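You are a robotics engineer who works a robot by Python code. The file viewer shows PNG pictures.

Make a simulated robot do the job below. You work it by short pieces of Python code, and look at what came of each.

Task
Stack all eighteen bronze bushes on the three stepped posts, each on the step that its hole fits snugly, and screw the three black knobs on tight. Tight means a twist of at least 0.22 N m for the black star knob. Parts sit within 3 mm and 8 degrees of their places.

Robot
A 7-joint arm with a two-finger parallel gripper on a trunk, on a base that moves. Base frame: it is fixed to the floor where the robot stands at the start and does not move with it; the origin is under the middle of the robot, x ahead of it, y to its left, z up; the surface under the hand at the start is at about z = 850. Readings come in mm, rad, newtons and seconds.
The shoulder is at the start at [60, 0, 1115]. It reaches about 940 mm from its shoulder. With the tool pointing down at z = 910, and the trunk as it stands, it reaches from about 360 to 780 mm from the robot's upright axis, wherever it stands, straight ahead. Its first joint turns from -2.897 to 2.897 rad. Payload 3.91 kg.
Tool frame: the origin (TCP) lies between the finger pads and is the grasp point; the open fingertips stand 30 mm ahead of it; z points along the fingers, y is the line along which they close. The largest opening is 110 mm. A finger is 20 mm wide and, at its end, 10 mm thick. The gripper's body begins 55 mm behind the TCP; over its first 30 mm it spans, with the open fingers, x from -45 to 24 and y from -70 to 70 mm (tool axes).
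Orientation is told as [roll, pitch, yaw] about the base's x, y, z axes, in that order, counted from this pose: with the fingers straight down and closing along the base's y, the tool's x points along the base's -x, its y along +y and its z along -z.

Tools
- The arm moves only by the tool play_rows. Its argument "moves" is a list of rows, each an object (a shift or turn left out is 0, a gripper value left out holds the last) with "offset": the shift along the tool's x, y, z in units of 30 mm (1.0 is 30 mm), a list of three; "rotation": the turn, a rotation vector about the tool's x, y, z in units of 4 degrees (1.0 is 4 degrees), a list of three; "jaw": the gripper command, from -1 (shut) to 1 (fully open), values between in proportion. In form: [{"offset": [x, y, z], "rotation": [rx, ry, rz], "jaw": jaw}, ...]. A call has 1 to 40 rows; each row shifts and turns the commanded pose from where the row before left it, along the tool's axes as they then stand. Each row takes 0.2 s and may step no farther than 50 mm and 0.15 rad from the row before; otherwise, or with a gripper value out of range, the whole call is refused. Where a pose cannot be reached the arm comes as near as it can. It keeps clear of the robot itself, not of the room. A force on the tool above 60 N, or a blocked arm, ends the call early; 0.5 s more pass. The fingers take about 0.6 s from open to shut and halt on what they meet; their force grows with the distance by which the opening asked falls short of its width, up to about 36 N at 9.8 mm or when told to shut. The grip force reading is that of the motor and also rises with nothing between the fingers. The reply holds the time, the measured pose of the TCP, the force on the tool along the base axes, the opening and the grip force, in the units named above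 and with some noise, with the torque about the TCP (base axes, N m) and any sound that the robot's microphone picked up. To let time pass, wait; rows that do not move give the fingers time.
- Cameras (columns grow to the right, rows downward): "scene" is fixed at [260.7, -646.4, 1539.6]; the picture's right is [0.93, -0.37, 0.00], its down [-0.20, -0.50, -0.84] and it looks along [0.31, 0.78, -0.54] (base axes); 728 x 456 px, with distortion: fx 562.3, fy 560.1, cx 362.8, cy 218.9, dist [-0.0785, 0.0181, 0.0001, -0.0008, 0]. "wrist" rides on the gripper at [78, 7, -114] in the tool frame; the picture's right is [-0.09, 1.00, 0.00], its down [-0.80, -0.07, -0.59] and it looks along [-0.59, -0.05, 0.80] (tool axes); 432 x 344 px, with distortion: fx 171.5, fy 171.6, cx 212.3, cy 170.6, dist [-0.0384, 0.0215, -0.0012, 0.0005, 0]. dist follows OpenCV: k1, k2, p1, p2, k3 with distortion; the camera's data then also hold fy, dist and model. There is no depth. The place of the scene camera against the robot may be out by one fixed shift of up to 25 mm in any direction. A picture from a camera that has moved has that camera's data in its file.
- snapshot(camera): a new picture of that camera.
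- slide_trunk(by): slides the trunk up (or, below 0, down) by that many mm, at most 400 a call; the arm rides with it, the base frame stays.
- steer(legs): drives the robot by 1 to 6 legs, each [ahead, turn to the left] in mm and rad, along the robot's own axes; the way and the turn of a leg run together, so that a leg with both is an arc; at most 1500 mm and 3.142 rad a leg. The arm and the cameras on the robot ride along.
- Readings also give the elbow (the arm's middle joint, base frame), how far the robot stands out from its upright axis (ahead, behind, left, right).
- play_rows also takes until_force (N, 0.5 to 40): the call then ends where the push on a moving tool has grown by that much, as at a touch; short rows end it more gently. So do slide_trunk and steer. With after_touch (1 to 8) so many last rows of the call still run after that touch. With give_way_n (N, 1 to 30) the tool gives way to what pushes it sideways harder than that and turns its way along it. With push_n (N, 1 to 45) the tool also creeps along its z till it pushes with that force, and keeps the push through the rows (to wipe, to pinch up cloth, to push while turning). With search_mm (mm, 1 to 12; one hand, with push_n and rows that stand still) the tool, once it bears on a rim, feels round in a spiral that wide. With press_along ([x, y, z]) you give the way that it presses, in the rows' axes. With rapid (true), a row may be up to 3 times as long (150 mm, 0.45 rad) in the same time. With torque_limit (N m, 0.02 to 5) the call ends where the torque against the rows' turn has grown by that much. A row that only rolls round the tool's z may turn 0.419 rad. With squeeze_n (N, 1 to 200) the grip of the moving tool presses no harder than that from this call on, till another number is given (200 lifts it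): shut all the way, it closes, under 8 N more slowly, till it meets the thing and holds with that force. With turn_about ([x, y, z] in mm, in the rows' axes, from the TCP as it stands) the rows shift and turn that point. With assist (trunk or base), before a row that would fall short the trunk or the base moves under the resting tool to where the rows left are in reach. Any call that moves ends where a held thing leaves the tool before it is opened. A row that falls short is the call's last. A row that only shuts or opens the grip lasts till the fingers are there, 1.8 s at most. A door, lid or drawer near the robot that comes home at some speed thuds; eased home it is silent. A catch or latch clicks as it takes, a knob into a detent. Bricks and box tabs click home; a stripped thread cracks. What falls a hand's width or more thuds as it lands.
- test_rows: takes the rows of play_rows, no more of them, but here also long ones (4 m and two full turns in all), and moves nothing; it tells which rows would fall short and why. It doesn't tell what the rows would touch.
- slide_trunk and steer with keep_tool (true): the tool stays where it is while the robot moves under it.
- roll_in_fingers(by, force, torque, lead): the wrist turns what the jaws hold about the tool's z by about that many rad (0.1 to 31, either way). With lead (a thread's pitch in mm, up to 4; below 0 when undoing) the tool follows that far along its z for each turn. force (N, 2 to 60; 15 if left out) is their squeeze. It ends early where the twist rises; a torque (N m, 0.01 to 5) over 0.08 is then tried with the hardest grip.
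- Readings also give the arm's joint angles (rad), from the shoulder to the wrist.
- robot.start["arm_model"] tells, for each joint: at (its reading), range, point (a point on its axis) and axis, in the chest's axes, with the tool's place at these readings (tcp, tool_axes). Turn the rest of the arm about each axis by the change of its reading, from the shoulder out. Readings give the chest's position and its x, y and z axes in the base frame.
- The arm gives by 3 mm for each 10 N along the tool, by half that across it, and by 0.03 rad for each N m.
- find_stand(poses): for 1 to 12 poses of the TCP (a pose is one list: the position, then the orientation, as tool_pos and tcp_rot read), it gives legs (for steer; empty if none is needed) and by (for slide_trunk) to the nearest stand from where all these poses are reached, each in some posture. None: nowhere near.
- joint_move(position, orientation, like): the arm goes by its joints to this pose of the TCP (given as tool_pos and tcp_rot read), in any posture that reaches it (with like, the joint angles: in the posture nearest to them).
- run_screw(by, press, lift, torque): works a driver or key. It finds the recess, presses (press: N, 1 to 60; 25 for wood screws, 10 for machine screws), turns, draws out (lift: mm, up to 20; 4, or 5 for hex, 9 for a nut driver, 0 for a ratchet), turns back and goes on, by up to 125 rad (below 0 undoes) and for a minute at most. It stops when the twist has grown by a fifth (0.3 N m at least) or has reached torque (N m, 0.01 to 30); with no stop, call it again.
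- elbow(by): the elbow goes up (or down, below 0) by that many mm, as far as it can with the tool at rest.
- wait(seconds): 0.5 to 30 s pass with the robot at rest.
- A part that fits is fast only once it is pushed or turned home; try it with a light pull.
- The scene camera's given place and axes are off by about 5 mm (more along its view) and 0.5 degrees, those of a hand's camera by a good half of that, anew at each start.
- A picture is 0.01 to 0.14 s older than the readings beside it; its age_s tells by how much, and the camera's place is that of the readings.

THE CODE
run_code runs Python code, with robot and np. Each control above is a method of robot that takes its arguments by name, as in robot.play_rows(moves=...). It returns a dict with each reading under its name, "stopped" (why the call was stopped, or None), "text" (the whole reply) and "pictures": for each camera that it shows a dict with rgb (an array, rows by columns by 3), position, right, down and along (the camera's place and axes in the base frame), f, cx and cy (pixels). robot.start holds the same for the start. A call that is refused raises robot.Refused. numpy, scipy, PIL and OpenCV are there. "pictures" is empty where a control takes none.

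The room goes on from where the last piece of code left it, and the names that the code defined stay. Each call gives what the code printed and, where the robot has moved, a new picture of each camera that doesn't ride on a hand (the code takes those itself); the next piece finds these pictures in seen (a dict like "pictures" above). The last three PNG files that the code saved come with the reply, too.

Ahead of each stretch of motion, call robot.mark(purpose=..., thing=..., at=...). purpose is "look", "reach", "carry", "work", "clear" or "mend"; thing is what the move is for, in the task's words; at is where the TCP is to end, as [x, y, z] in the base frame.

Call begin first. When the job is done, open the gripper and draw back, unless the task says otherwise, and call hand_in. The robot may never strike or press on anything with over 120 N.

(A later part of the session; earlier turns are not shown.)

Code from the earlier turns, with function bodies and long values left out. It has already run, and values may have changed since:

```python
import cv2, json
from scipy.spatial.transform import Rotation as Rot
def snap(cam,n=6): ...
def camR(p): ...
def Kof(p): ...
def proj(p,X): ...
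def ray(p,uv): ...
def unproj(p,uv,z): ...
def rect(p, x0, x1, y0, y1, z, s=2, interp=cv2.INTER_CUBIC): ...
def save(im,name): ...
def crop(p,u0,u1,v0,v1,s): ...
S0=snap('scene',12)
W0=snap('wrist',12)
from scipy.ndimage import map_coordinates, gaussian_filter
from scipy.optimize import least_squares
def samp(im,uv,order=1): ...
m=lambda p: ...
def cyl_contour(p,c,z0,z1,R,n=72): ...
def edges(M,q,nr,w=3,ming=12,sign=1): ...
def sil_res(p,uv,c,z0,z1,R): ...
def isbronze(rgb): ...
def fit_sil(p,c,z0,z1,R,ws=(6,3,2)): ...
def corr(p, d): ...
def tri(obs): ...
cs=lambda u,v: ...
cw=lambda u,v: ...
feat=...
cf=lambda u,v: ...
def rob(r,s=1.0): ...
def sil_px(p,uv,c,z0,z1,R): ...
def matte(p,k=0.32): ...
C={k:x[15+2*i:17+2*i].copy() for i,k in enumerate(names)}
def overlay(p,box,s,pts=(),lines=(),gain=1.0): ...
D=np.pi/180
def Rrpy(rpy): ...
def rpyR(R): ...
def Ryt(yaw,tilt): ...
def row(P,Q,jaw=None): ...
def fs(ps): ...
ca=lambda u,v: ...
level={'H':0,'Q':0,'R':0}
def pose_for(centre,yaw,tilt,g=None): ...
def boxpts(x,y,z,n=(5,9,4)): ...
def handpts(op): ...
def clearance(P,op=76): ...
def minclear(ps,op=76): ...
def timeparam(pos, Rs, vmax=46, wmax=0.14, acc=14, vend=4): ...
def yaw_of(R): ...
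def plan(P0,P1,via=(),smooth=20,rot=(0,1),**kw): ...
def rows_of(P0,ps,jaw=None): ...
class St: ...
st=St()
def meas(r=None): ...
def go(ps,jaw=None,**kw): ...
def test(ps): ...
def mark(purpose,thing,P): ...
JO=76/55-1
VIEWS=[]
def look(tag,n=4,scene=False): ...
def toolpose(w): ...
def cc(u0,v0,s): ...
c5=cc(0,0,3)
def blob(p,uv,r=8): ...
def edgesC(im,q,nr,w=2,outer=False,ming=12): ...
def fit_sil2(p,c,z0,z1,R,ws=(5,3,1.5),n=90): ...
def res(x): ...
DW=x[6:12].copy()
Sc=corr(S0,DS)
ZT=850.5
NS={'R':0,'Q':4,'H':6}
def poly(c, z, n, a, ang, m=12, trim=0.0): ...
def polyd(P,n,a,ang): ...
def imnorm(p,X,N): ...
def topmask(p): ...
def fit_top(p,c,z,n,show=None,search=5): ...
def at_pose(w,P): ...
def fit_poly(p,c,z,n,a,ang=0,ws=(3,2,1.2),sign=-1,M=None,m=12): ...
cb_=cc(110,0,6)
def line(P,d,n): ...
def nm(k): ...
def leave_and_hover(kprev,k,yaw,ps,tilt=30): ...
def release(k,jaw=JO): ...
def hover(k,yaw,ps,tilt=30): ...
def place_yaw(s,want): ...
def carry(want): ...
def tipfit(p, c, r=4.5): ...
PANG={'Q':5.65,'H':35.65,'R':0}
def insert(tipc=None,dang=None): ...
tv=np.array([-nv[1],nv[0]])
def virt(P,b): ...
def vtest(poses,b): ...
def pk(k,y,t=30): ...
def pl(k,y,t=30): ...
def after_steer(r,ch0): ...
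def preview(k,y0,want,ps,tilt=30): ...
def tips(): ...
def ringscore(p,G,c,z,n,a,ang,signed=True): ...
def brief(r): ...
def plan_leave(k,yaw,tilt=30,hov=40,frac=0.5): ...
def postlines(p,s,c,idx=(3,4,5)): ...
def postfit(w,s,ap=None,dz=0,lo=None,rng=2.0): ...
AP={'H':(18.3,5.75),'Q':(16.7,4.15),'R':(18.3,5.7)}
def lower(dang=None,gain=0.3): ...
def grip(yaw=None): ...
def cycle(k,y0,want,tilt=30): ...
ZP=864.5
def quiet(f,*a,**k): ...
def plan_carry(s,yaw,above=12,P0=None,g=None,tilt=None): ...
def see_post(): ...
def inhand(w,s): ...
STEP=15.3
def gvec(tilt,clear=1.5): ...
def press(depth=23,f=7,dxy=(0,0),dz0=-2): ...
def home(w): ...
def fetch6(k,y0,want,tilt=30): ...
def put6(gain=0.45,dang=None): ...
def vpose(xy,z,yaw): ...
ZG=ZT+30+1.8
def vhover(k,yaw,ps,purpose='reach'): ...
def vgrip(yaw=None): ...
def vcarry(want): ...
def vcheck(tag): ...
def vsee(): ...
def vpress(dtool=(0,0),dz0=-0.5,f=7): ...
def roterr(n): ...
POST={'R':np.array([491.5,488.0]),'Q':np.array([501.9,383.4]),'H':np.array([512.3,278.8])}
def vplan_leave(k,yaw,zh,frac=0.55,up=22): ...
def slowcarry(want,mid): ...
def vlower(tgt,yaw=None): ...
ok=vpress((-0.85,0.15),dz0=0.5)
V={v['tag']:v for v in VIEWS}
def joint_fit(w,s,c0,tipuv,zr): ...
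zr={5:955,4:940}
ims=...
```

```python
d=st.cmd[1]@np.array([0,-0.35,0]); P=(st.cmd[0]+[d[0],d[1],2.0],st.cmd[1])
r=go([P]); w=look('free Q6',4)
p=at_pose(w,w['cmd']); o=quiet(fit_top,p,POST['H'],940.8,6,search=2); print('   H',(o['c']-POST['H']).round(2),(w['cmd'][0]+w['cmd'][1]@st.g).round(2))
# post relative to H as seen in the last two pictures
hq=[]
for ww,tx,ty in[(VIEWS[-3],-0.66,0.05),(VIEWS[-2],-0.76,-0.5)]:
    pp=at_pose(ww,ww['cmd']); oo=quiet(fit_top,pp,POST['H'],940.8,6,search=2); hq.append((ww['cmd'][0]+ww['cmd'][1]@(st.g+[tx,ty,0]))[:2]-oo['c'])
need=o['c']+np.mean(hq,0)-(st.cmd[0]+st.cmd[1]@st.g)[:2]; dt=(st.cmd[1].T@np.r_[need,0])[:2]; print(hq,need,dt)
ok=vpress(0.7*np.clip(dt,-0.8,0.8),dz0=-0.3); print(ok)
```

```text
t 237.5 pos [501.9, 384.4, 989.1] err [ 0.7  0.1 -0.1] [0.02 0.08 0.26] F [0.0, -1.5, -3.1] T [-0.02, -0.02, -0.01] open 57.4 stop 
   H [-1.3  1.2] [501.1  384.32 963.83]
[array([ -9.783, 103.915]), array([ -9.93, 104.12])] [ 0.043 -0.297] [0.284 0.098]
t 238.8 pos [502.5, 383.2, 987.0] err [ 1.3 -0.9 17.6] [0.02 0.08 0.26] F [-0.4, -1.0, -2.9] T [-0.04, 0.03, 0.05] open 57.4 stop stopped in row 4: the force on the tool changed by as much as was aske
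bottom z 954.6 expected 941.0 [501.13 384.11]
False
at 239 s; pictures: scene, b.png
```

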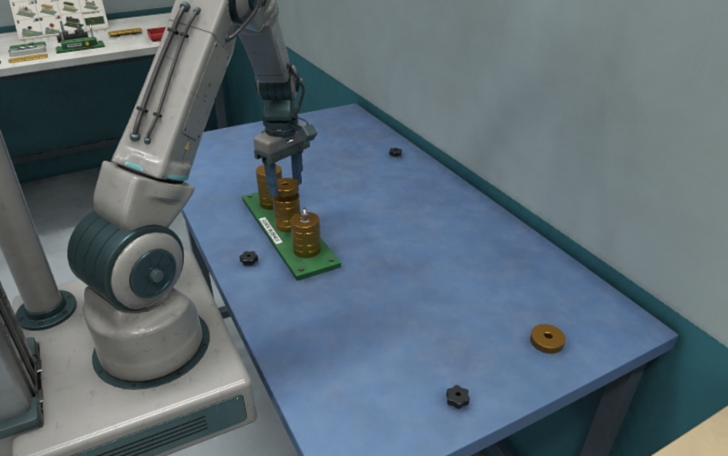

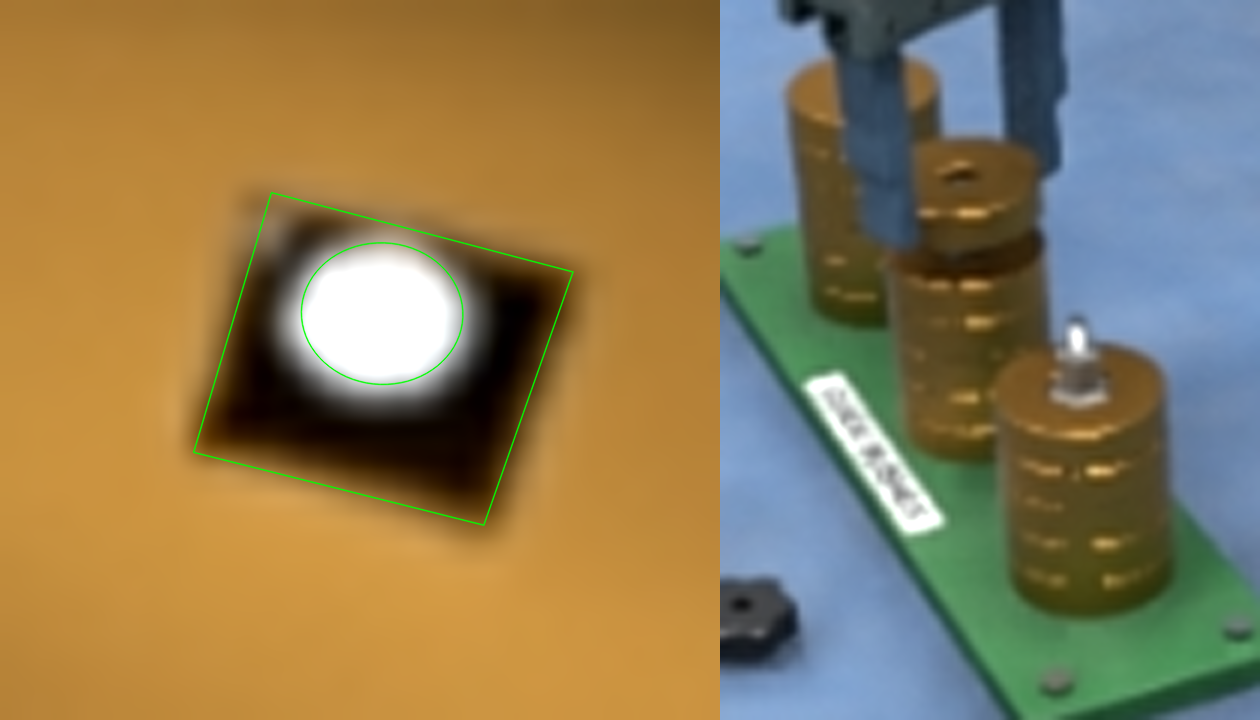

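```python
V={v['tag']:v for v in VIEWS}
seq=[V['grip Q6'],V['low Q6'],V['above Q6'],V['pre Q6'],V['free Q6'],V['seat Q6'],V['seat R6']]
ims=[]
for w in seq:
    im=overlay(w,(198,218,105,183),11,gain=1.5 if 'grip' in w['tag'] else 1.2)
    for v in(114,121,177): cv2.line(im,(0,int((v-105+.5)*11)),(25,int((v-105+.5)*11)),(0,255,0),1)
    ims.append(im)
save(np.hstack(ims),'a.png')
Sn=snap('scene',12); save(crop(Sn,268,304,172,206,24)*1.4,'b.png')
for w in VIEWS[-5:]: print(w['tag'],(w['cmd'][0]).round(2),w['meas'][0],toolpose(w)[0].round(2),(rpyR(toolpose(w)[1])/D).round(2))
```

```text
pre Q6 [501.69 383.92 989.86] [503.2 383.7 990.3] [502.94 382.13 989.2 ] [  0.1   -0.08 117.47]
seat Q6 [501.41 383.49 987.43] [502.2 382.6 987.1] [504.05 382.22 987.05] [  0.11  -0.12 117.42]
seat Q6 [500.88 384.18 987.19] [501.5 383.7 987.4] [502.48 382.46 986.28] [  0.18  -0.   117.39]
free Q6 [501.19 384.34 989.19] [501.9 384.4 989.1] [502.31 383.19 987.58] [  0.06  -0.14 117.43]
seat Q6 [501.22 384.13 986.96] [502.5 383.2 987. ] [503.49 382.34 986.22] [  0.17  -0.1  117.4 ]
at 239 s; pictures: a.png, b.png
```

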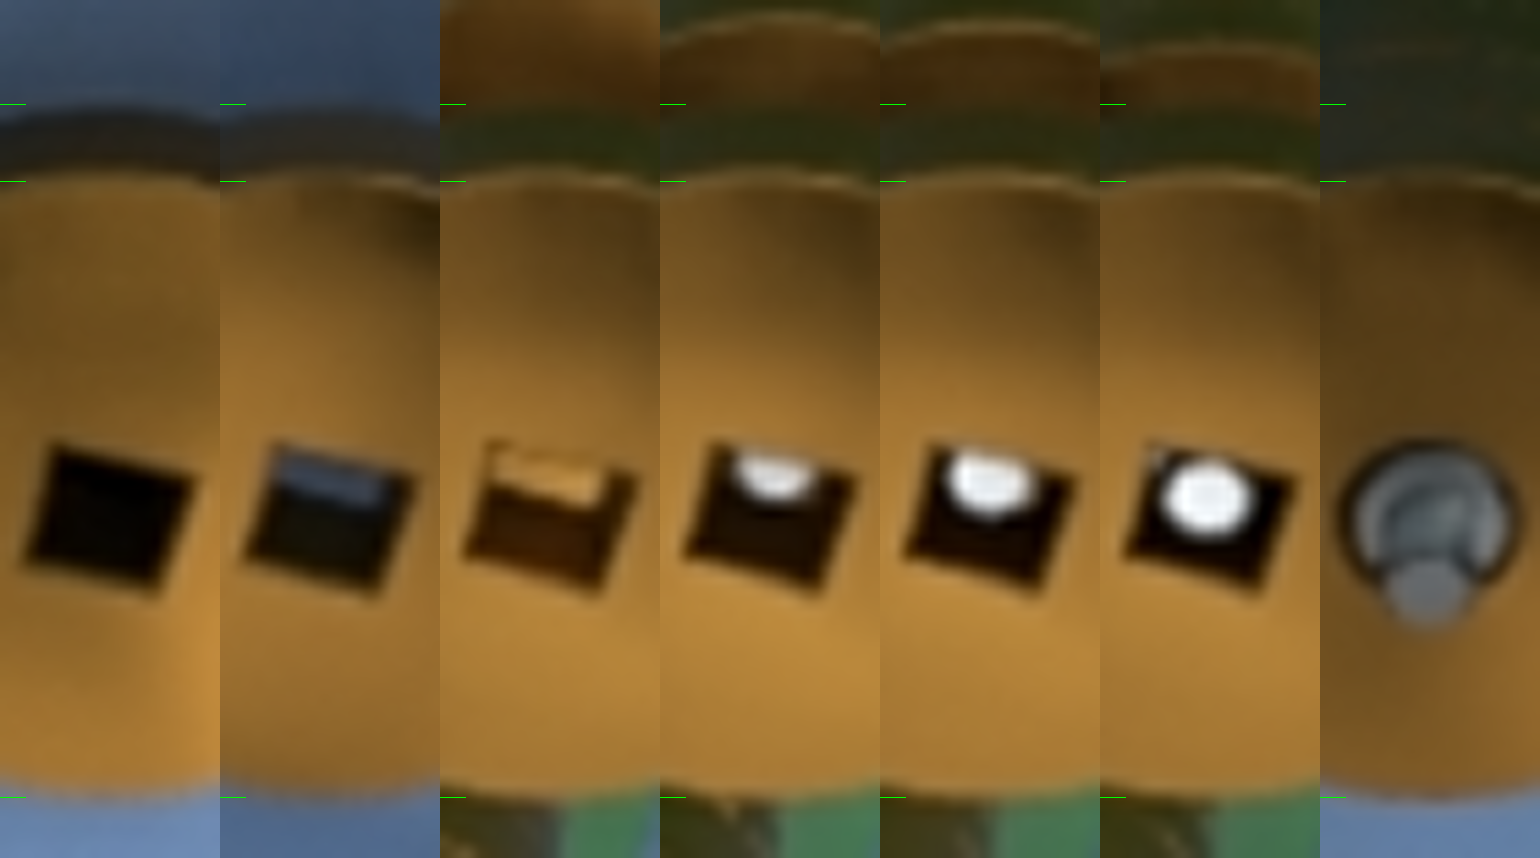

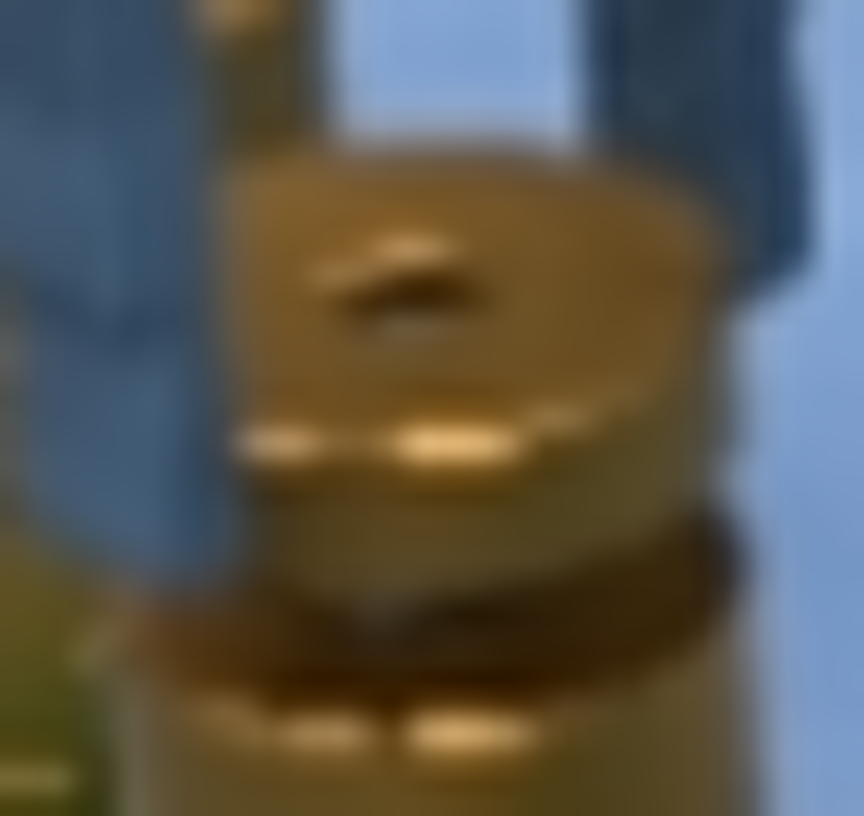

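```python
mark('work',nm('Q6'),pose_for([*POST['Q'],ZP+STEP*5+7],st.yaw,0,st.g))
r=robot.play_rows(moves=[{'offset':[0,0,0]}]*2,push_n=8,search_mm=2); st.r=r; print(r['text'])
w=look('search Q6',4,scene=True); print(toolpose(w)[0],rpyR(toolpose(w)[1])/D)
save(np.hstack([overlay(w,(168,248,108,188),9,gain=1.3)[:720],np.clip(crop(w['scene'],245,335,155,275,6)*1.3,0,255)]),'b.png')
```

```text
time: 253.8
tool_pos: [502.7, 381.5, 973.3]
tcp_rot: [-0.007, -0.014, 2.044]
contact_force: [-1.1, 2.7, -3.0]
mean force: [0.44, -4.06, 3.85]
ft_torque: [0.02, -0.02, -0.01]
opening: 57.4
gripper_force: 36.1
joint angles: [-0.431, 0.565, 0.443, 1.929, -0.344, 0.709, -0.873]
elbow: [395.9, 143.8, 1417.4]
joints allow a turn about the tool's z of: [5.061, -2.793]
the tool went since the first touch: [0.2, -1.0, 0.0]
trunk travel left (down, up): [-560.0, 50.0]
robot x, y, heading: [140.8, 7.4, 0.097]
stands out: [459.0, 253.0, 394.0, 258.0]
chest position: [139.3, 7.3, 1115.8]
chest axes: [[0.9953, 0.0971, -0.0001], [-0.0971, 0.9953, -0.0007], [0.0, 0.0007, 1.0]]
stopped in row 2: it sank and bears again, or is held from two sides; the commanded pose is now the measured one
[503.729 381.482 972.371] [ -0.368  -0.889 117.088]
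at 254 s; pictures: scene, b.png
```

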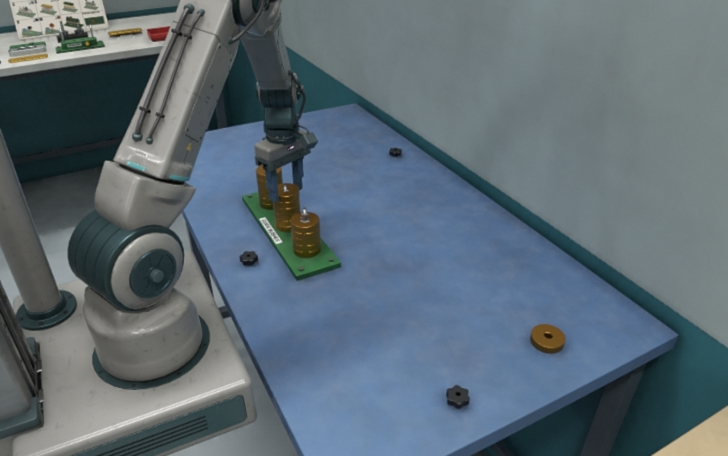

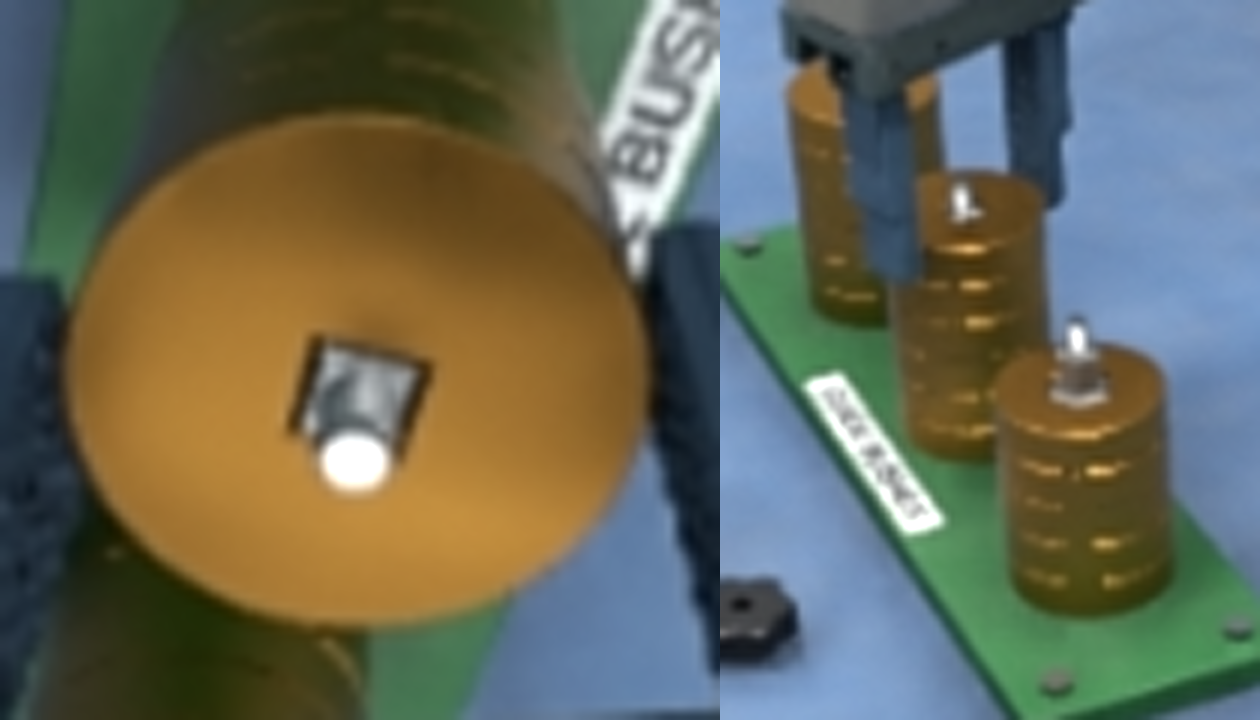

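```python
level['Q']=6
def resync(w):
    TP=toolpose(w); M=meas(); R=M[1]@Rot.from_rotvec(0.6*Rot.from_matrix(M[1].T@TP[1]).as_rotvec()).as_matrix()
    st.cmd=((TP[0]-R@np.array([0.3,0,0.8])+M[0])/2,R)
resync(w); cq=(st.cmd[0]+st.cmd[1]@st.g); print(cq)
p=at_pose(w,st.cmd); t=tipfit(p,cq); print(t['c'],t['a'])
POST['Q']=cq[:2]+[-0.2,0.3]; POST['H']=POST['Q']-105*tv; POST['R']=POST['Q']+105*tv; print(POST)
ps=vplan_leave('H6',88,ZG+36); print(len(ps),minclear(ps[2:]),test(ps+[vpose(C['H6'],ZG,88)]))
release('Q6'); w=vhover('H6',88,ps); assert abs(2*st.o['a']-14)<1.3
```

```text
[503.033 382.015 947.88 ]
[502.833 382.694] 3.046759142837761
{'R': array([492.496, 486.805]), 'Q': array([502.833, 382.315]), 'H': array([513.17 , 277.826])}
17 {'R': 104.0, 'Q': 39.1, 'H': 22.1, 'table': 37.8} every row is in reach
t 254.3 pos [501.6, 380.5, 974.4] err [-1.5 -1.1  1.2] [ 0.14 -0.01  0.13] F [1.6, 0.2, 0.4] T [-0.02, 0.02, 0.0] open 76.6 stop 
    ['mean force: [-0.48, 1.04, -0.69]']
t 258.8 pos [820.4, -113.9, 919.3] err [1.5 0.  1. ] [-0.06 -0.11  0.18] F [-0.8, 0.8, 0.6] T [0.0, -0.03, 0.0] open 76.6 stop 
pic err [ 1.6   0.4  -0.46] q [0.429, 0.962, 0.234, 1.271, -0.241, 0.934, -1.59]
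outer [ 819.16 -116.7 ] R 28.50 sd 0.35 n 118 | hole [-0.05  0.01] width 14.74 ang 59.05 sd 0.34
shift [ 0.22 -2.79]
at 259 s; pictures: scene, a.png
```

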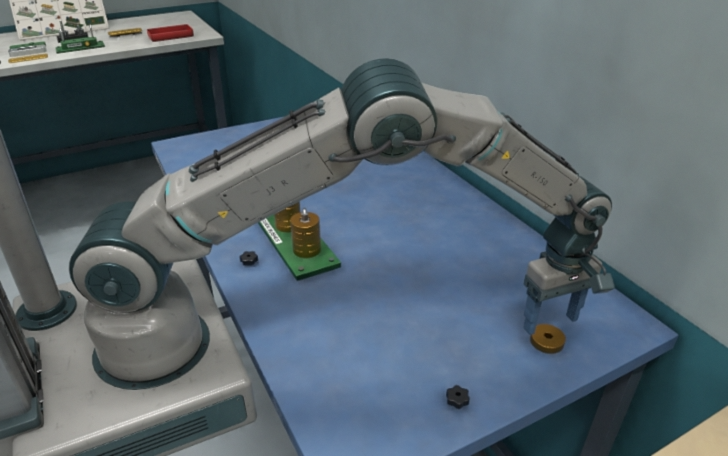

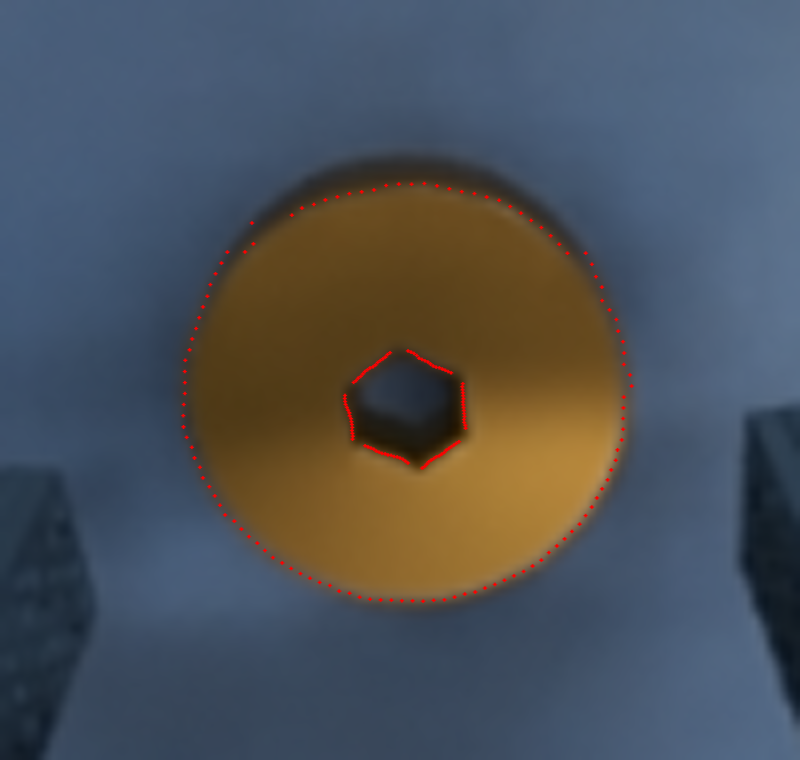

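```python
vgrip(); w=slowcarry(120,[85,-105])
```

```text
t 260.9 pos [819.8, -115.4, 884.0] err [0.6 1.3 1.7] [-0.06 -0.11  0.18] F [0.3, 0.9, 0.0] T [-0.03, 0.02, 0.01] open 57.4 stop 
outer [ 819.12 -116.51] R 28.68 sd 0.24 n 120 | hole [ 0.02 -0.15] width 14.48 ang 1.04 sd 0.37
g [-0.19  0.05 25.97] rel -87.76
yaw 123.4 20 13 {'R': 158.9, 'Q': 60.3, 'H': 26.9, 'table': 5.9} every row is in reach
t 265.4 pos [599.0, 172.6, 913.3] err [ 0.8 -0.2  1. ] [-0.24 -0.01  0.01] F [0.4, 0.4, -3.5] T [0.02, -0.02, -0.03] open 57.4 stop 
outer [598.01 172.98] R 28.72 sd 0.29 n 110 | hole [-0.21 -0.19] width 13.95 ang 17.81 sd 0.22
in-hand shift (tool x,y) [0.   0.05] dR 0.05
t 269.2 pos [513.6, 276.9, 1005.7] err [ 0.3 -0.8 -0.3] [-0.02  0.13  0.01] F [-1.2, 0.5, -3.1] T [-0.02, 0.0, 0.01] open 57.4 stop 
pic err [-0.5  -1.35 -0.7 ]
outer [513.15 277.94] R 28.60 sd 0.44 n 113 | hole [-0.01  0.01] width 48.06 ang 21.62 sd 0.09
in-hand shift [-0.02  0.11]
Q [ 1.59 -3.38] 25.51 23
at 269 s; pictures: scene, b.png
```

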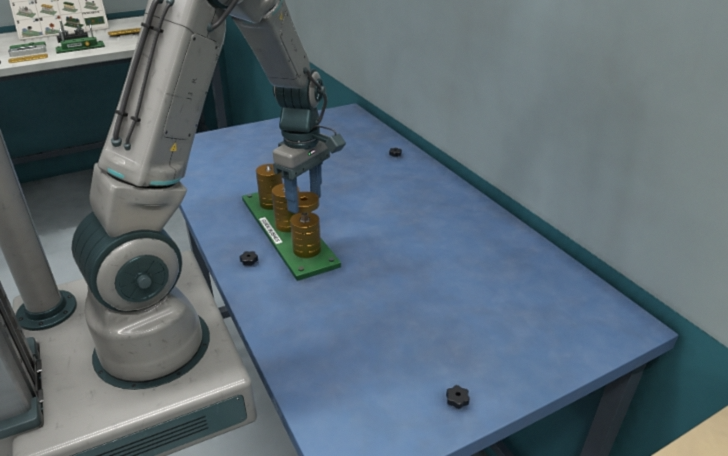

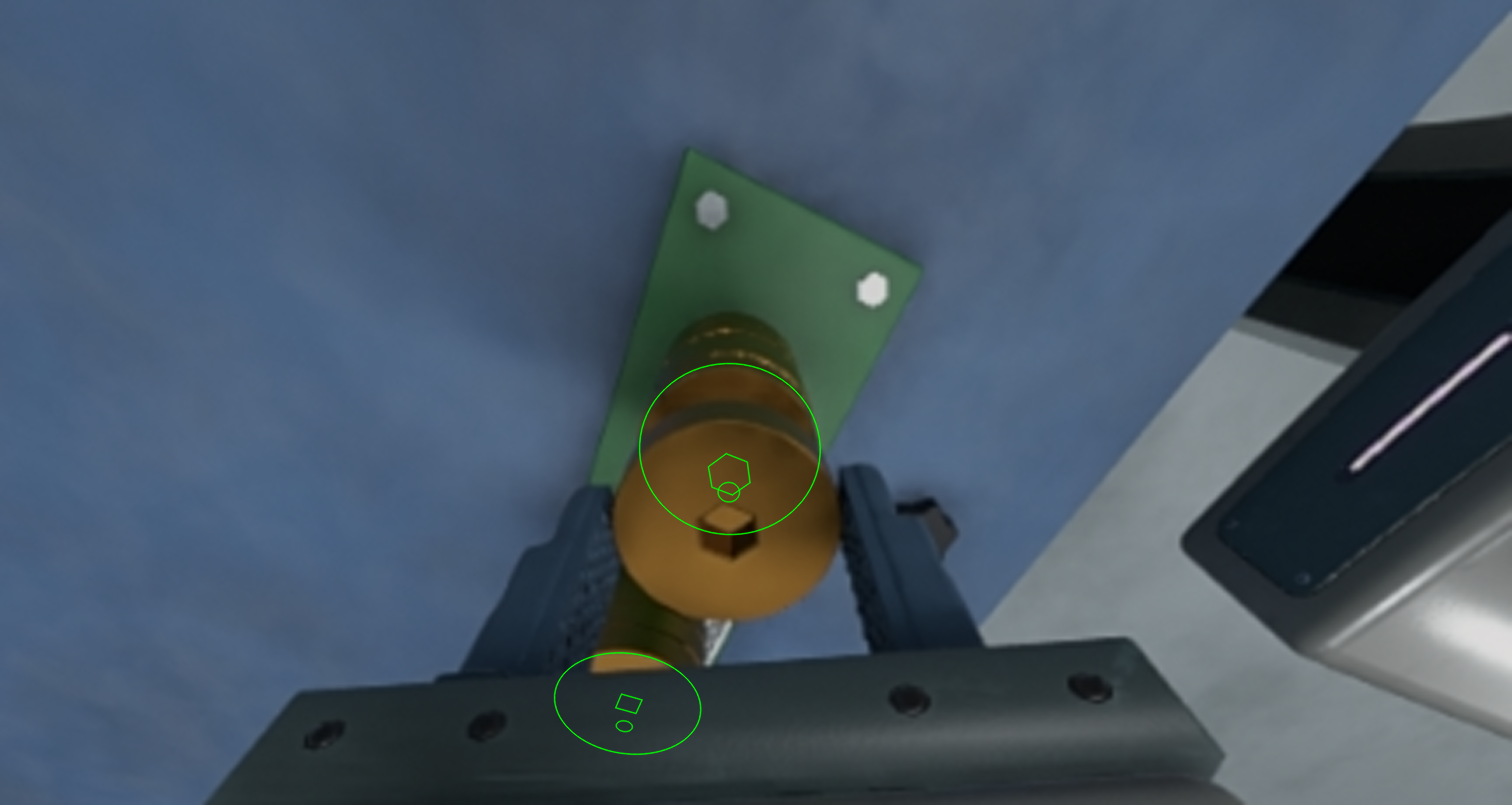

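```python
vlower(POST['H']+[0,0.2])
w=VIEWS[-1]; p=at_pose(w,st.cmd); cb=st.cmd[0]+st.cmd[1]@st.g
h=fit_poly(p,cb,cb[2]+8,6,7.1,35.65,ws=(1.5,1.0),sign=1,M=p['rgb'][...,0]-p['rgb'][...,2]*0.8,m=16); print(h['c']-cb[:2],h['a'],h['ang'],h['sd'])
```

```text
t 270.4 pos [511.7, 277.6, 990.0] err [-1.6 -0.3 -0.5] [-0.02  0.13  0.01] F [0.1, -0.6, -3.4] T [0.03, -0.01, -0.02] open 57.4 stop 
pic err [-0.48 -2.22 -0.82] bottom 957.5
[ 0.02  -0.099] 6.993193459147217 35.51160964958268 0.20273335775143242
at 270 s; pictures: scene, a.png
```

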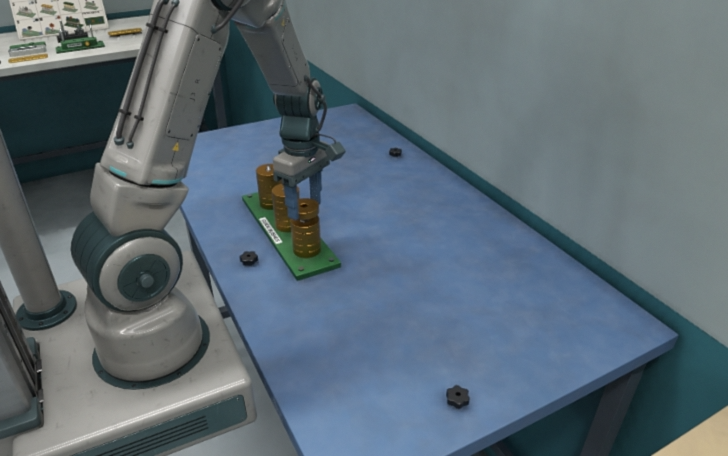

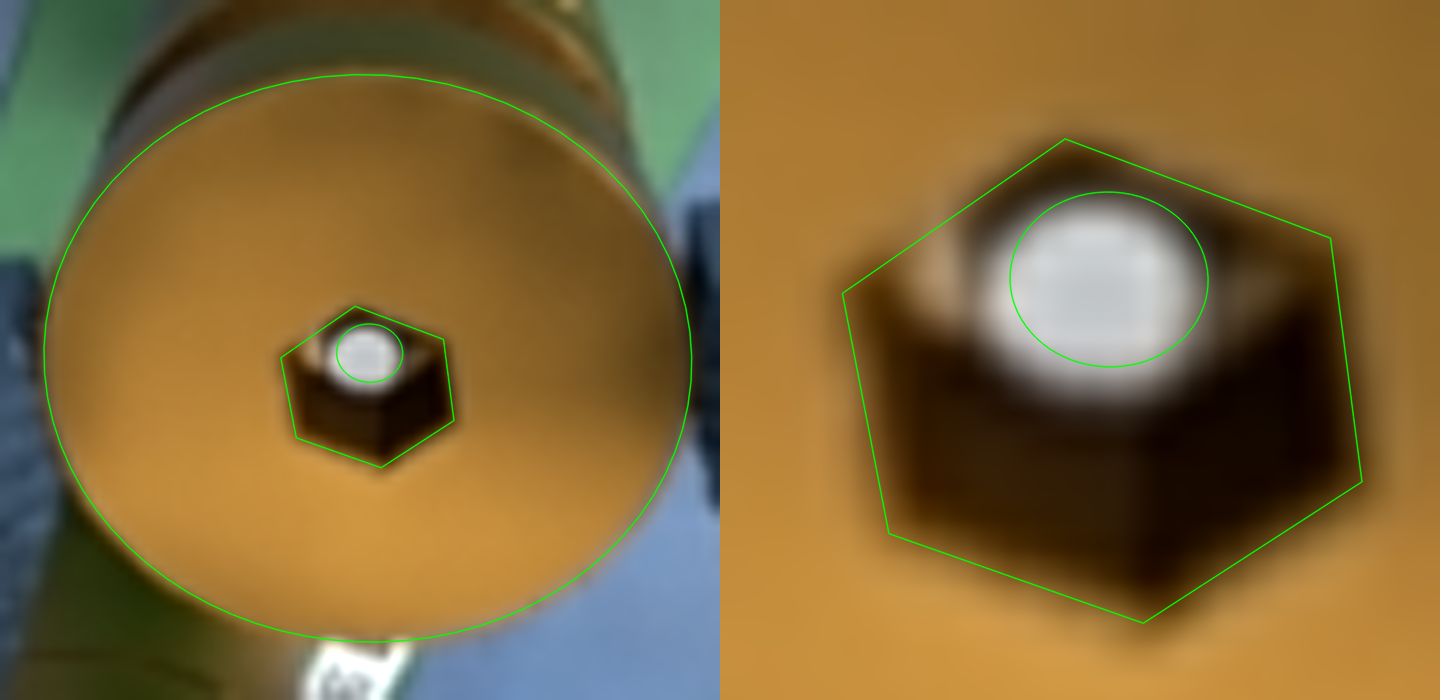

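```python
ok=vpress((-0.45,-0.4)); print(ok)
if ok: t=tipfit(st.p,st.cb); print(t['c'],st.cmd[1].T@np.r_[t['c']-st.cb[:2],0],t['a'],t['sd'])
V={v['tag']:v for v in VIEWS}
save(np.hstack([overlay(V['hover R1'],(18,70,188,236),11,gain=1.8),overlay(S0,(440,476,380,413),16,gain=2)[:528],overlay(V['above Q6'],(285,325,58,106),11,gain=1.8)]),'a.png')
```

```text
t 272.5 pos [513.2, 277.8, 973.6] err [-0.2 -0.7  3.6] [-0.11  0.06  0.01] F [-0.4, 0.2, -2.5] T [-0.03, -0.03, 0.0] open 57.4 stop stopped in row 6: the force on the tool changed by as much as was aske
bottom z 940.2 expected 941.0 [513.26 278.62]
True
[513.419 278.988] [-0.217 -0.337  0.   ] 2.988031880830252 0.06783839207430167
at 272 s; pictures: scene, b.png, a.png
```

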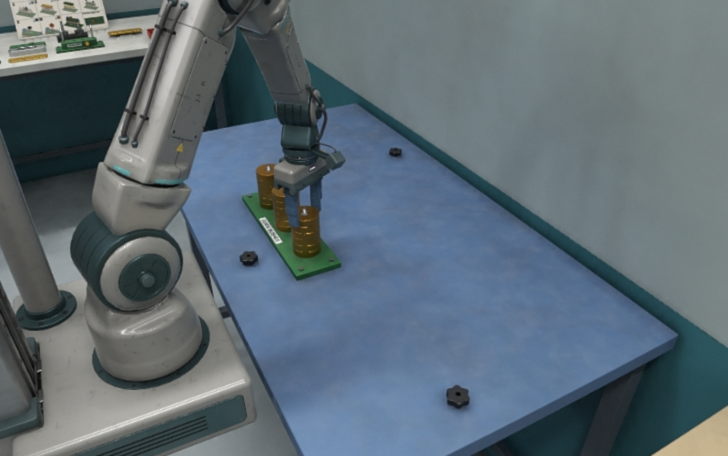

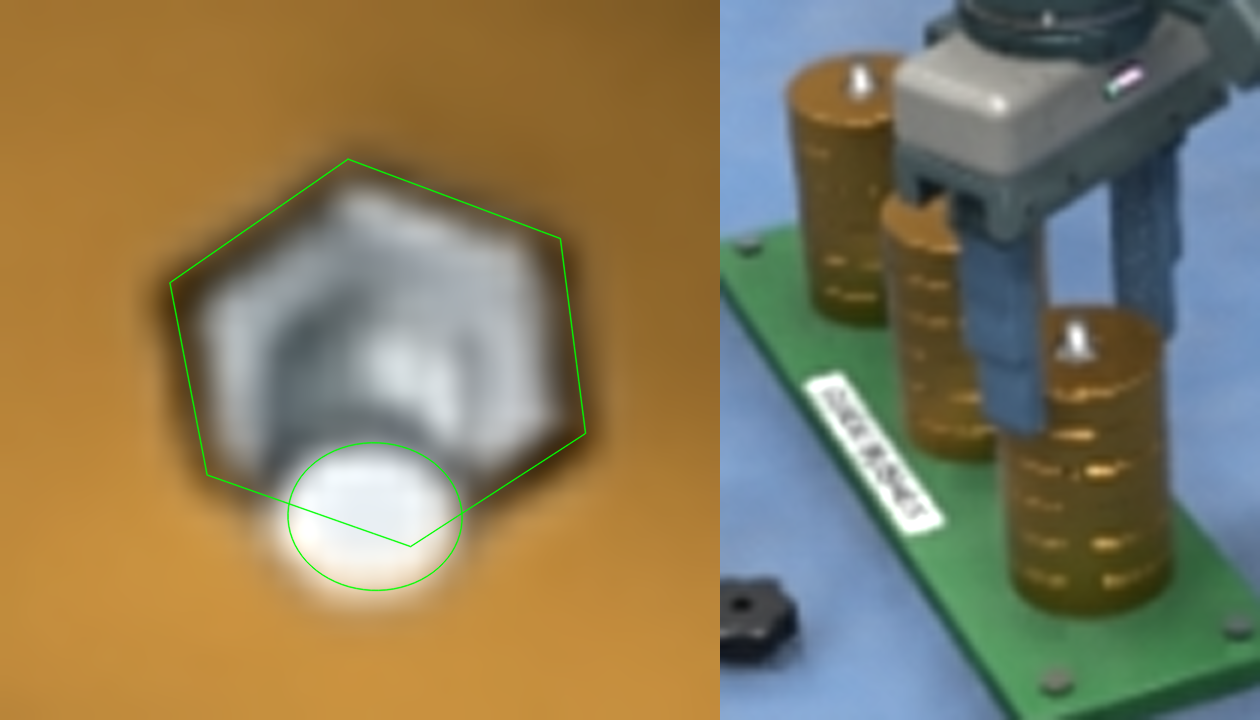

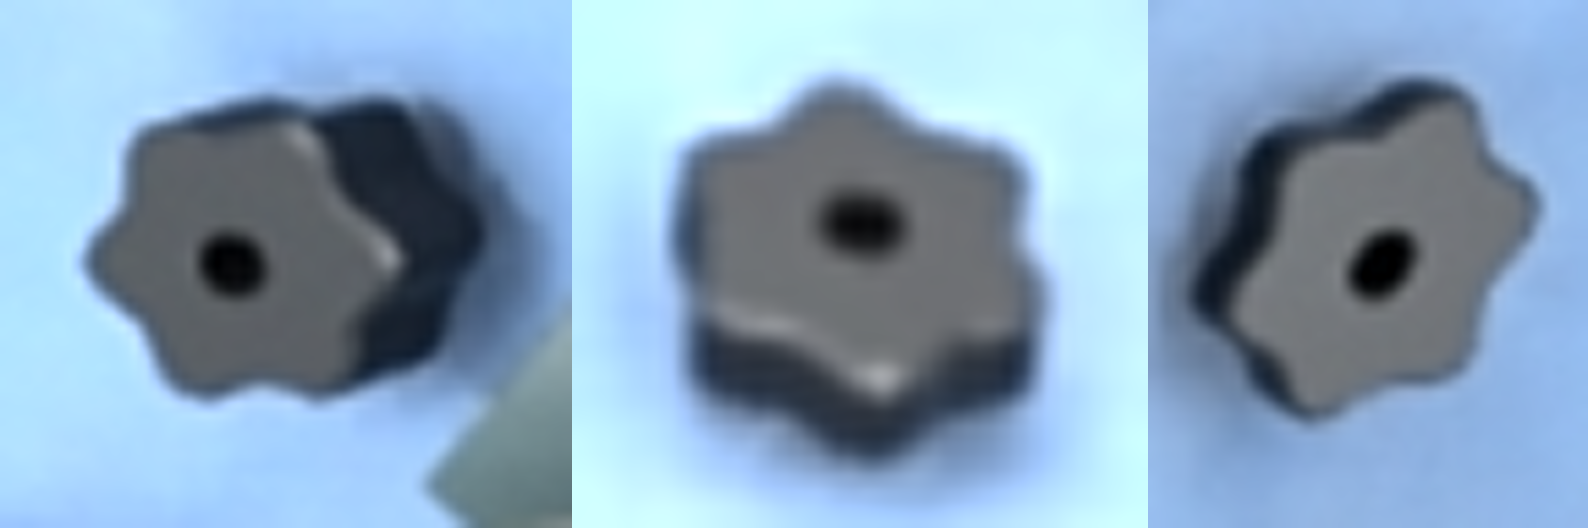

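```python
level['H']=6; POST['H']=np.array([513.35,278.7]); POST['Q']=POST['H']+105*tv+[0,-0.3]; POST['R']=POST['H']+210*tv
def star(c,z,r0,r1,ang,n=120):
    t=np.linspace(0,2*np.pi,n,endpoint=False); r=r0+r1*np.cos(6*(t-ang)); dr=-6*r1*np.sin(6*(t-ang))
    U=np.c_[np.cos(t),np.sin(t)]; Tt=np.c_[-U[:,1],U[:,0]]; N=U*r[:,None]-Tt*dr[:,None]; N/=np.linalg.norm(N,axis=1)[:,None]
    return np.c_[c[:2]+U*r[:,None],np.full(n,z)],np.c_[N,np.zeros(n)]
def fit_knob(p,c,z,show=None,rng=5):
    G=p['rgb'].mean(2); uv=proj(p,[*c[:2],z]); u,v=np.round(uv).astype(int)
    sm=gaussian_filter(G,1.5)[v-rng:v+rng+1,u-rng:u+rng+1]; i=np.unravel_index(sm.argmin(),sm.shape); c=unproj(p,[u-rng+i[1],v-rng+i[0]],z)[0]
    h=fit_poly(p,c,z,0,4.2,ws=(2,1.2,1.0),sign=1,M=G*4); c=h['c']; best=[]
    for ang in np.arange(0,60,1.):
        q,nr=imnorm(p,*star(c,z,18,1.9,ang*D)); g=np.linalg.norm(samp(p['rgb'],q+0.7*nr)-samp(p['rgb'],q-0.7*nr),axis=1); best.append(np.sqrt(g).mean())
    ang=np.angle((np.array(best)*np.exp(6j*np.arange(60)*D)).sum())/6; x=[*c,18,1.9,ang]
    for w_ in(1.5,1.2):
        q,nr=imnorm(p,*star(np.array(x[:2]),z,*x[2:])); e,ok,g=edgesC(p['rgb'],q,nr,w_,ming=6); e=e[ok]; P=unproj(p,e,z)[:,:2]
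        def f(x): d=P-x[:2]; return np.linalg.norm(d,axis=1)-x[2]-x[3]*np.cos(6*(np.arctan2(d[:,1],d[:,0])-x[4]))
        s=least_squares(f,x,loss='cauchy',f_scale=0.3); x=s.x
    o=dict(c=c,a=h['a'],co=x[:2],r0=x[2],r1=x[3],ang=x[4]/D%60,z=z)
    print('knob hole',c.round(2),'r %.2f sd %.2f | star'%(h['a'],h['sd']),(x[:2]-c).round(2),'r0 %.2f r1 %.2f lobe %.1f sd %.2f'%(x[2],x[3],o['ang'],s.fun.std()))
    u,v=proj(p,[*c,z]); o['im']=overlay(p,(u-32,u+32,v-32,v+28),8,pts=[h['e']],lines=[proj(p,star(x[:2],z,*x[2:])[0]),proj(p,star(x[:2],z-16,*x[2:])[0])],gain=1.6)
    if show: save(o['im'],show)
    return o
KO=[]
for tag,k in[('hover R1','K2'),('above Q6','K1'),('above R','K1'),('after slip','K3')]:
    w=V[tag]; KO.append(fit_knob(at_pose(w,toolpose(w)),C[k] if k!='K2' else np.array([611,-166.]),866.5))
fit_knob(Sc,np.array([610,-166.4]),867)
save(np.vstack([np.hstack([np.pad(o['im'],((0,490-o['im'].shape[0]),(0,520-o['im'].shape[1]),(0,0))) for o in KO[i:i+2]]) for i in(0,2)]),'a.png')
```

```text
knob hole [ 610.61 -166.92] r 3.71 sd 0.07 | star [-1.14  0.71] r0 16.73 r1 1.70 lobe 7.7 sd 0.39
knob hole [397.7  300.26] r 3.67 sd 0.09 | star [-0.11 -0.06] r0 16.36 r1 1.77 lobe 41.4 sd 0.46
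knob hole [395.4  300.06] r 3.53 sd 0.12 | star [-0.11 -0.23] r0 16.36 r1 1.57 lobe 40.9 sd 0.44
knob hole [882.03 636.02] r 3.66 sd 0.12 | star [-0.92 -1.03] r0 16.74 r1 1.57 lobe 56.6 sd 0.47
knob hole [ 609.95 -166.29] r 3.65 sd 0.12 | star [-0.82 -0.99] r0 16.86 r1 1.67 lobe 6.3 sd 0.52
at 272 s; pictures: a.png
```

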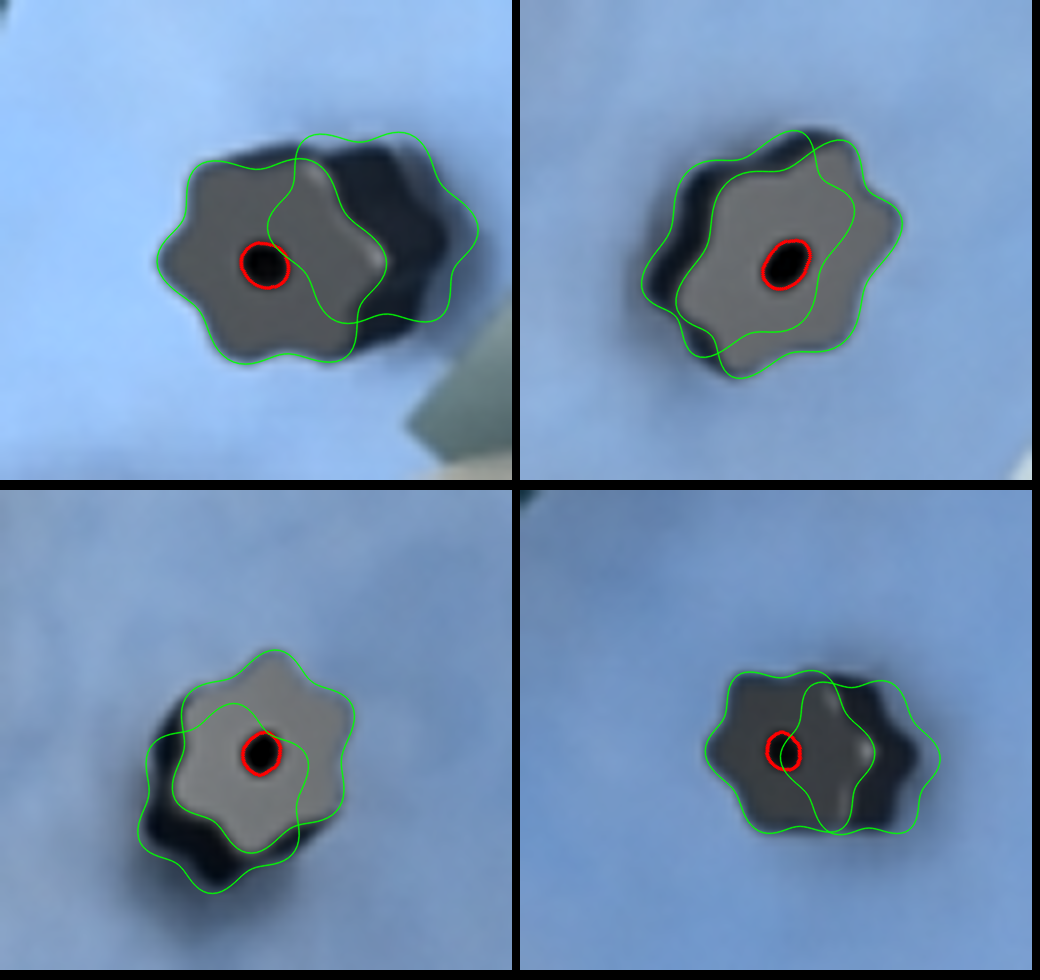

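```python
obs=[]
for tag in['above Q6','above R','above R6','after slip2','pre Q6','seat R6']:
    w=V[tag]; TP=toolpose(w); p=at_pose(w,((TP[0]-TP[1]@np.array([.3,0,.8])+w['meas'][0])/2,TP[1]))
    try: o=quiet(fit_knob,p,np.array([396.5,300.]),866.5); obs.append((p,proj(p,[*o['c'],866.5])))
    except Exception: pass
X,rs=tri(obs); print(X,rs); C['K1']=X[:2]; HK=X[2]-ZT
C['K2']=np.array([611.,-167.]); C['K3']=np.array([880.5,636.5])
ZK=ZT+30+5; JK=56/55-1
ps=vplan_leave('K2',127,ZK+32); print(len(ps),minclear(ps[2:]),test(ps+[vpose(C['K2'],ZK,127)]))
assert 13<HK<22
release('H6')
def khover(k,yaw,ps,jaws):
    mark('reach',nm(k),vpose(C[k],ZK,yaw)); r=go(ps,jaws); assert not r['stopped']; st.k=k; st.yaw=yaw
    w=look('hover '+k); p=at_pose(w,st.cmd); print('pic err',(toolpose(w)[0]-st.cmd[0]).round(2),'q',r['joint angles'])
    st.o=fit_knob(p,C[k],ZT+HK,'a.png'); return w
w=khover('K2',127,ps,[JO]*5+[JK]*(len(ps)-5))
```

```text
[391.781 296.441 855.518] [array([ 0.67, -2.98]), array([-0.63,  1.74]), array([-2.09, -1.17]), array([2.72, 4.93]), array([ 0.11, -2.35]), array([-3.21, -2.32])]
14 {'R': 195.4, 'Q': 98.0, 'H': 37.1, 'table': 37.0} every row is in reach
Traceback (most recent call last):
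  File "code78", line 11, in <module>
    assert 13<HK<22
           ^^^^^^^^
AssertionError
at 272 s; pictures: scene
```

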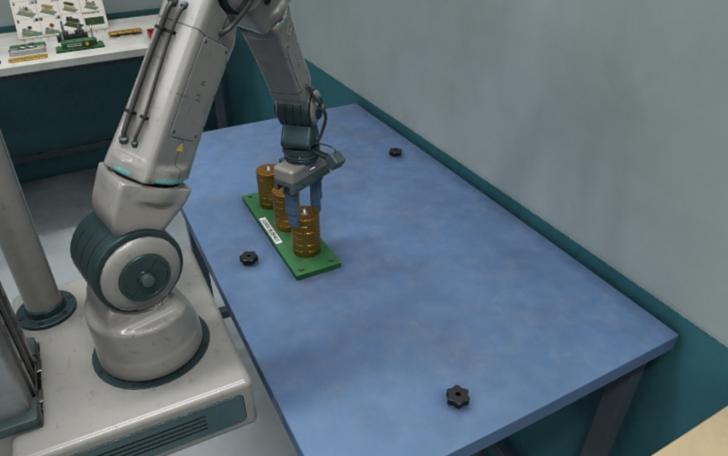

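```python
obs=[]
for w in VIEWS:
    TP=toolpose(w); p=at_pose(w,((TP[0]-TP[1]@np.array([.3,0,.8])+w['meas'][0])/2,TP[1])); uv=proj(p,[396.5,300,866.5])
    if not(20<uv[0]<412 and 20<uv[1]<175) or (np.array([396.5,300,866.5])-p['position'])@p['along']<50: continue
    try: o=quiet(fit_knob,p,np.array([396.5,300.]),866.5,rng=3)
    except Exception: continue
    if 3<o['a']<4.3 and np.linalg.norm(o['co']-o['c'])<2 and 15.5<o['r0']<17.5:
        obs.append((p,proj(p,[*o['c'],866.5]))); print(w['tag'],o['c'].round(1),round(o['ang'],1),p['position'].round())
X,rs=tri(obs); print(X)
print(tri(obs+[(corr(W0,DW),feat['K1'][1])]*3+[(Sc,feat['K1'][0])]*3)[0])
```

```text
above R [395.  300.8] 40.9 [ 480.  481. 1147.]
above R3 [395.6 300.9] 41.1 [ 487.  481. 1143.]
pre R3 [394.9 299.2] 41.0 [ 486.  479. 1082.]
seat R3 [395.  300.3] 40.8 [ 487.  481. 1064.]
above R4 [395.2 299.7] 41.5 [ 486.  479. 1146.]
pre R4 [395.2 300.4] 41.2 [ 487.  480. 1098.]
seat R4 [394.7 298.1] 41.3 [ 487.  479. 1082.]
rel R4 [394.7 299.6] 41.1 [ 487.  479. 1082.]
above R5 [394.3 300.1] 41.8 [ 481.  485. 1146.]
pre R5 [392.9 300.1] 41.3 [ 480.  485. 1112.]
seat R5 [394.8 299. ] 41.3 [ 482.  485. 1094.]
above Q5 [394.7 300.3] 41.0 [ 492.  378. 1145.]
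pre Q5 [395.5 299.3] 41.4 [ 494.  379. 1114.]
seat Q5 [395.5 299.6] 41.3 [ 493.  378. 1093.]
after slip2 [396.2 298.3] 41.4 [ 707.  403. 1138.]
above R6 [395.2 300.2] 40.5 [ 554.  450. 1121.]
pre R6 [395.7 299.7] 40.9 [ 557.  449. 1105.]
seat R6 [394.2 300. ] 41.4 [ 556.  449. 1086.]
above Q6 [395.9 300.3] 41.4 [ 528.  312. 1119.]
pre Q6 [396.1 299.3] 41.2 [ 529.  312. 1103.]
seat Q6 [395.4 299.6] 41.2 [ 529.  311. 1100.]
seat Q6 [394.5 300.2] 41.0 [ 528.  312. 1100.]
free Q6 [394.9 300.3] 41.2 [ 528.  312. 1102.]
seat Q6 [395.4 300.3] 41.0 [ 529.  312. 1100.]
search Q6 [395.6 300. ] 41.5 [ 529.  308. 1085.]
[394.93  299.746 866.223]
[394.833 299.63  866.052]
at 272 s; pictures: none, as the robot has not moved
```

```python
C['K1']=np.array([395.2,299.8]); HK=15.8; ZK=ZT+30+4
ps=vplan_leave('K2',127,ZK+32)
release('H6')
def khover(k,yaw,ps,jaws):
    mark('reach',nm(k),vpose(C[k],ZK,yaw)); r=go(ps,jaws); assert not r['stopped']; st.k=k; st.yaw=yaw
    w=look('hover '+k); p=at_pose(w,st.cmd); print('pic err',(toolpose(w)[0]-st.cmd[0]).round(2),'q',r['joint angles'])
    st.o=fit_knob(p,C[k],ZT+HK,'a.png'); return w
w=khover('K2',127,ps,[JO]*5+[JK]*(len(ps)-5))
```

```text
t 273.1 pos [513.4, 278.1, 973.6] err [-0.  -0.4  0.4] [-0.11  0.06  0.01] F [0.7, 1.0, -0.4] T [0.07, -0.02, -0.04] open 76.4 stop 
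    ['mean force: [-0.08, -0.46, -0.82]']
t 276.3 pos [610.7, -166.8, 916.7] err [-0.3  0.2  0.2] [-0.13 -0.02 -0.03] F [0.2, 0.2, -0.6] T [0.03, -0.01, 0.0] open 56.7 stop 
pic err [-1.09 -1.81 -1.52] q [0.717, 0.613, 0.253, 2.035, -0.291, 0.525, -2.374]
knob hole [ 612.61 -166.85] r 3.81 sd 0.17 | star [-0.01 -0.11] r0 16.77 r1 1.92 lobe 7.0 sd 0.53
at 276 s; pictures: scene, a.png
```

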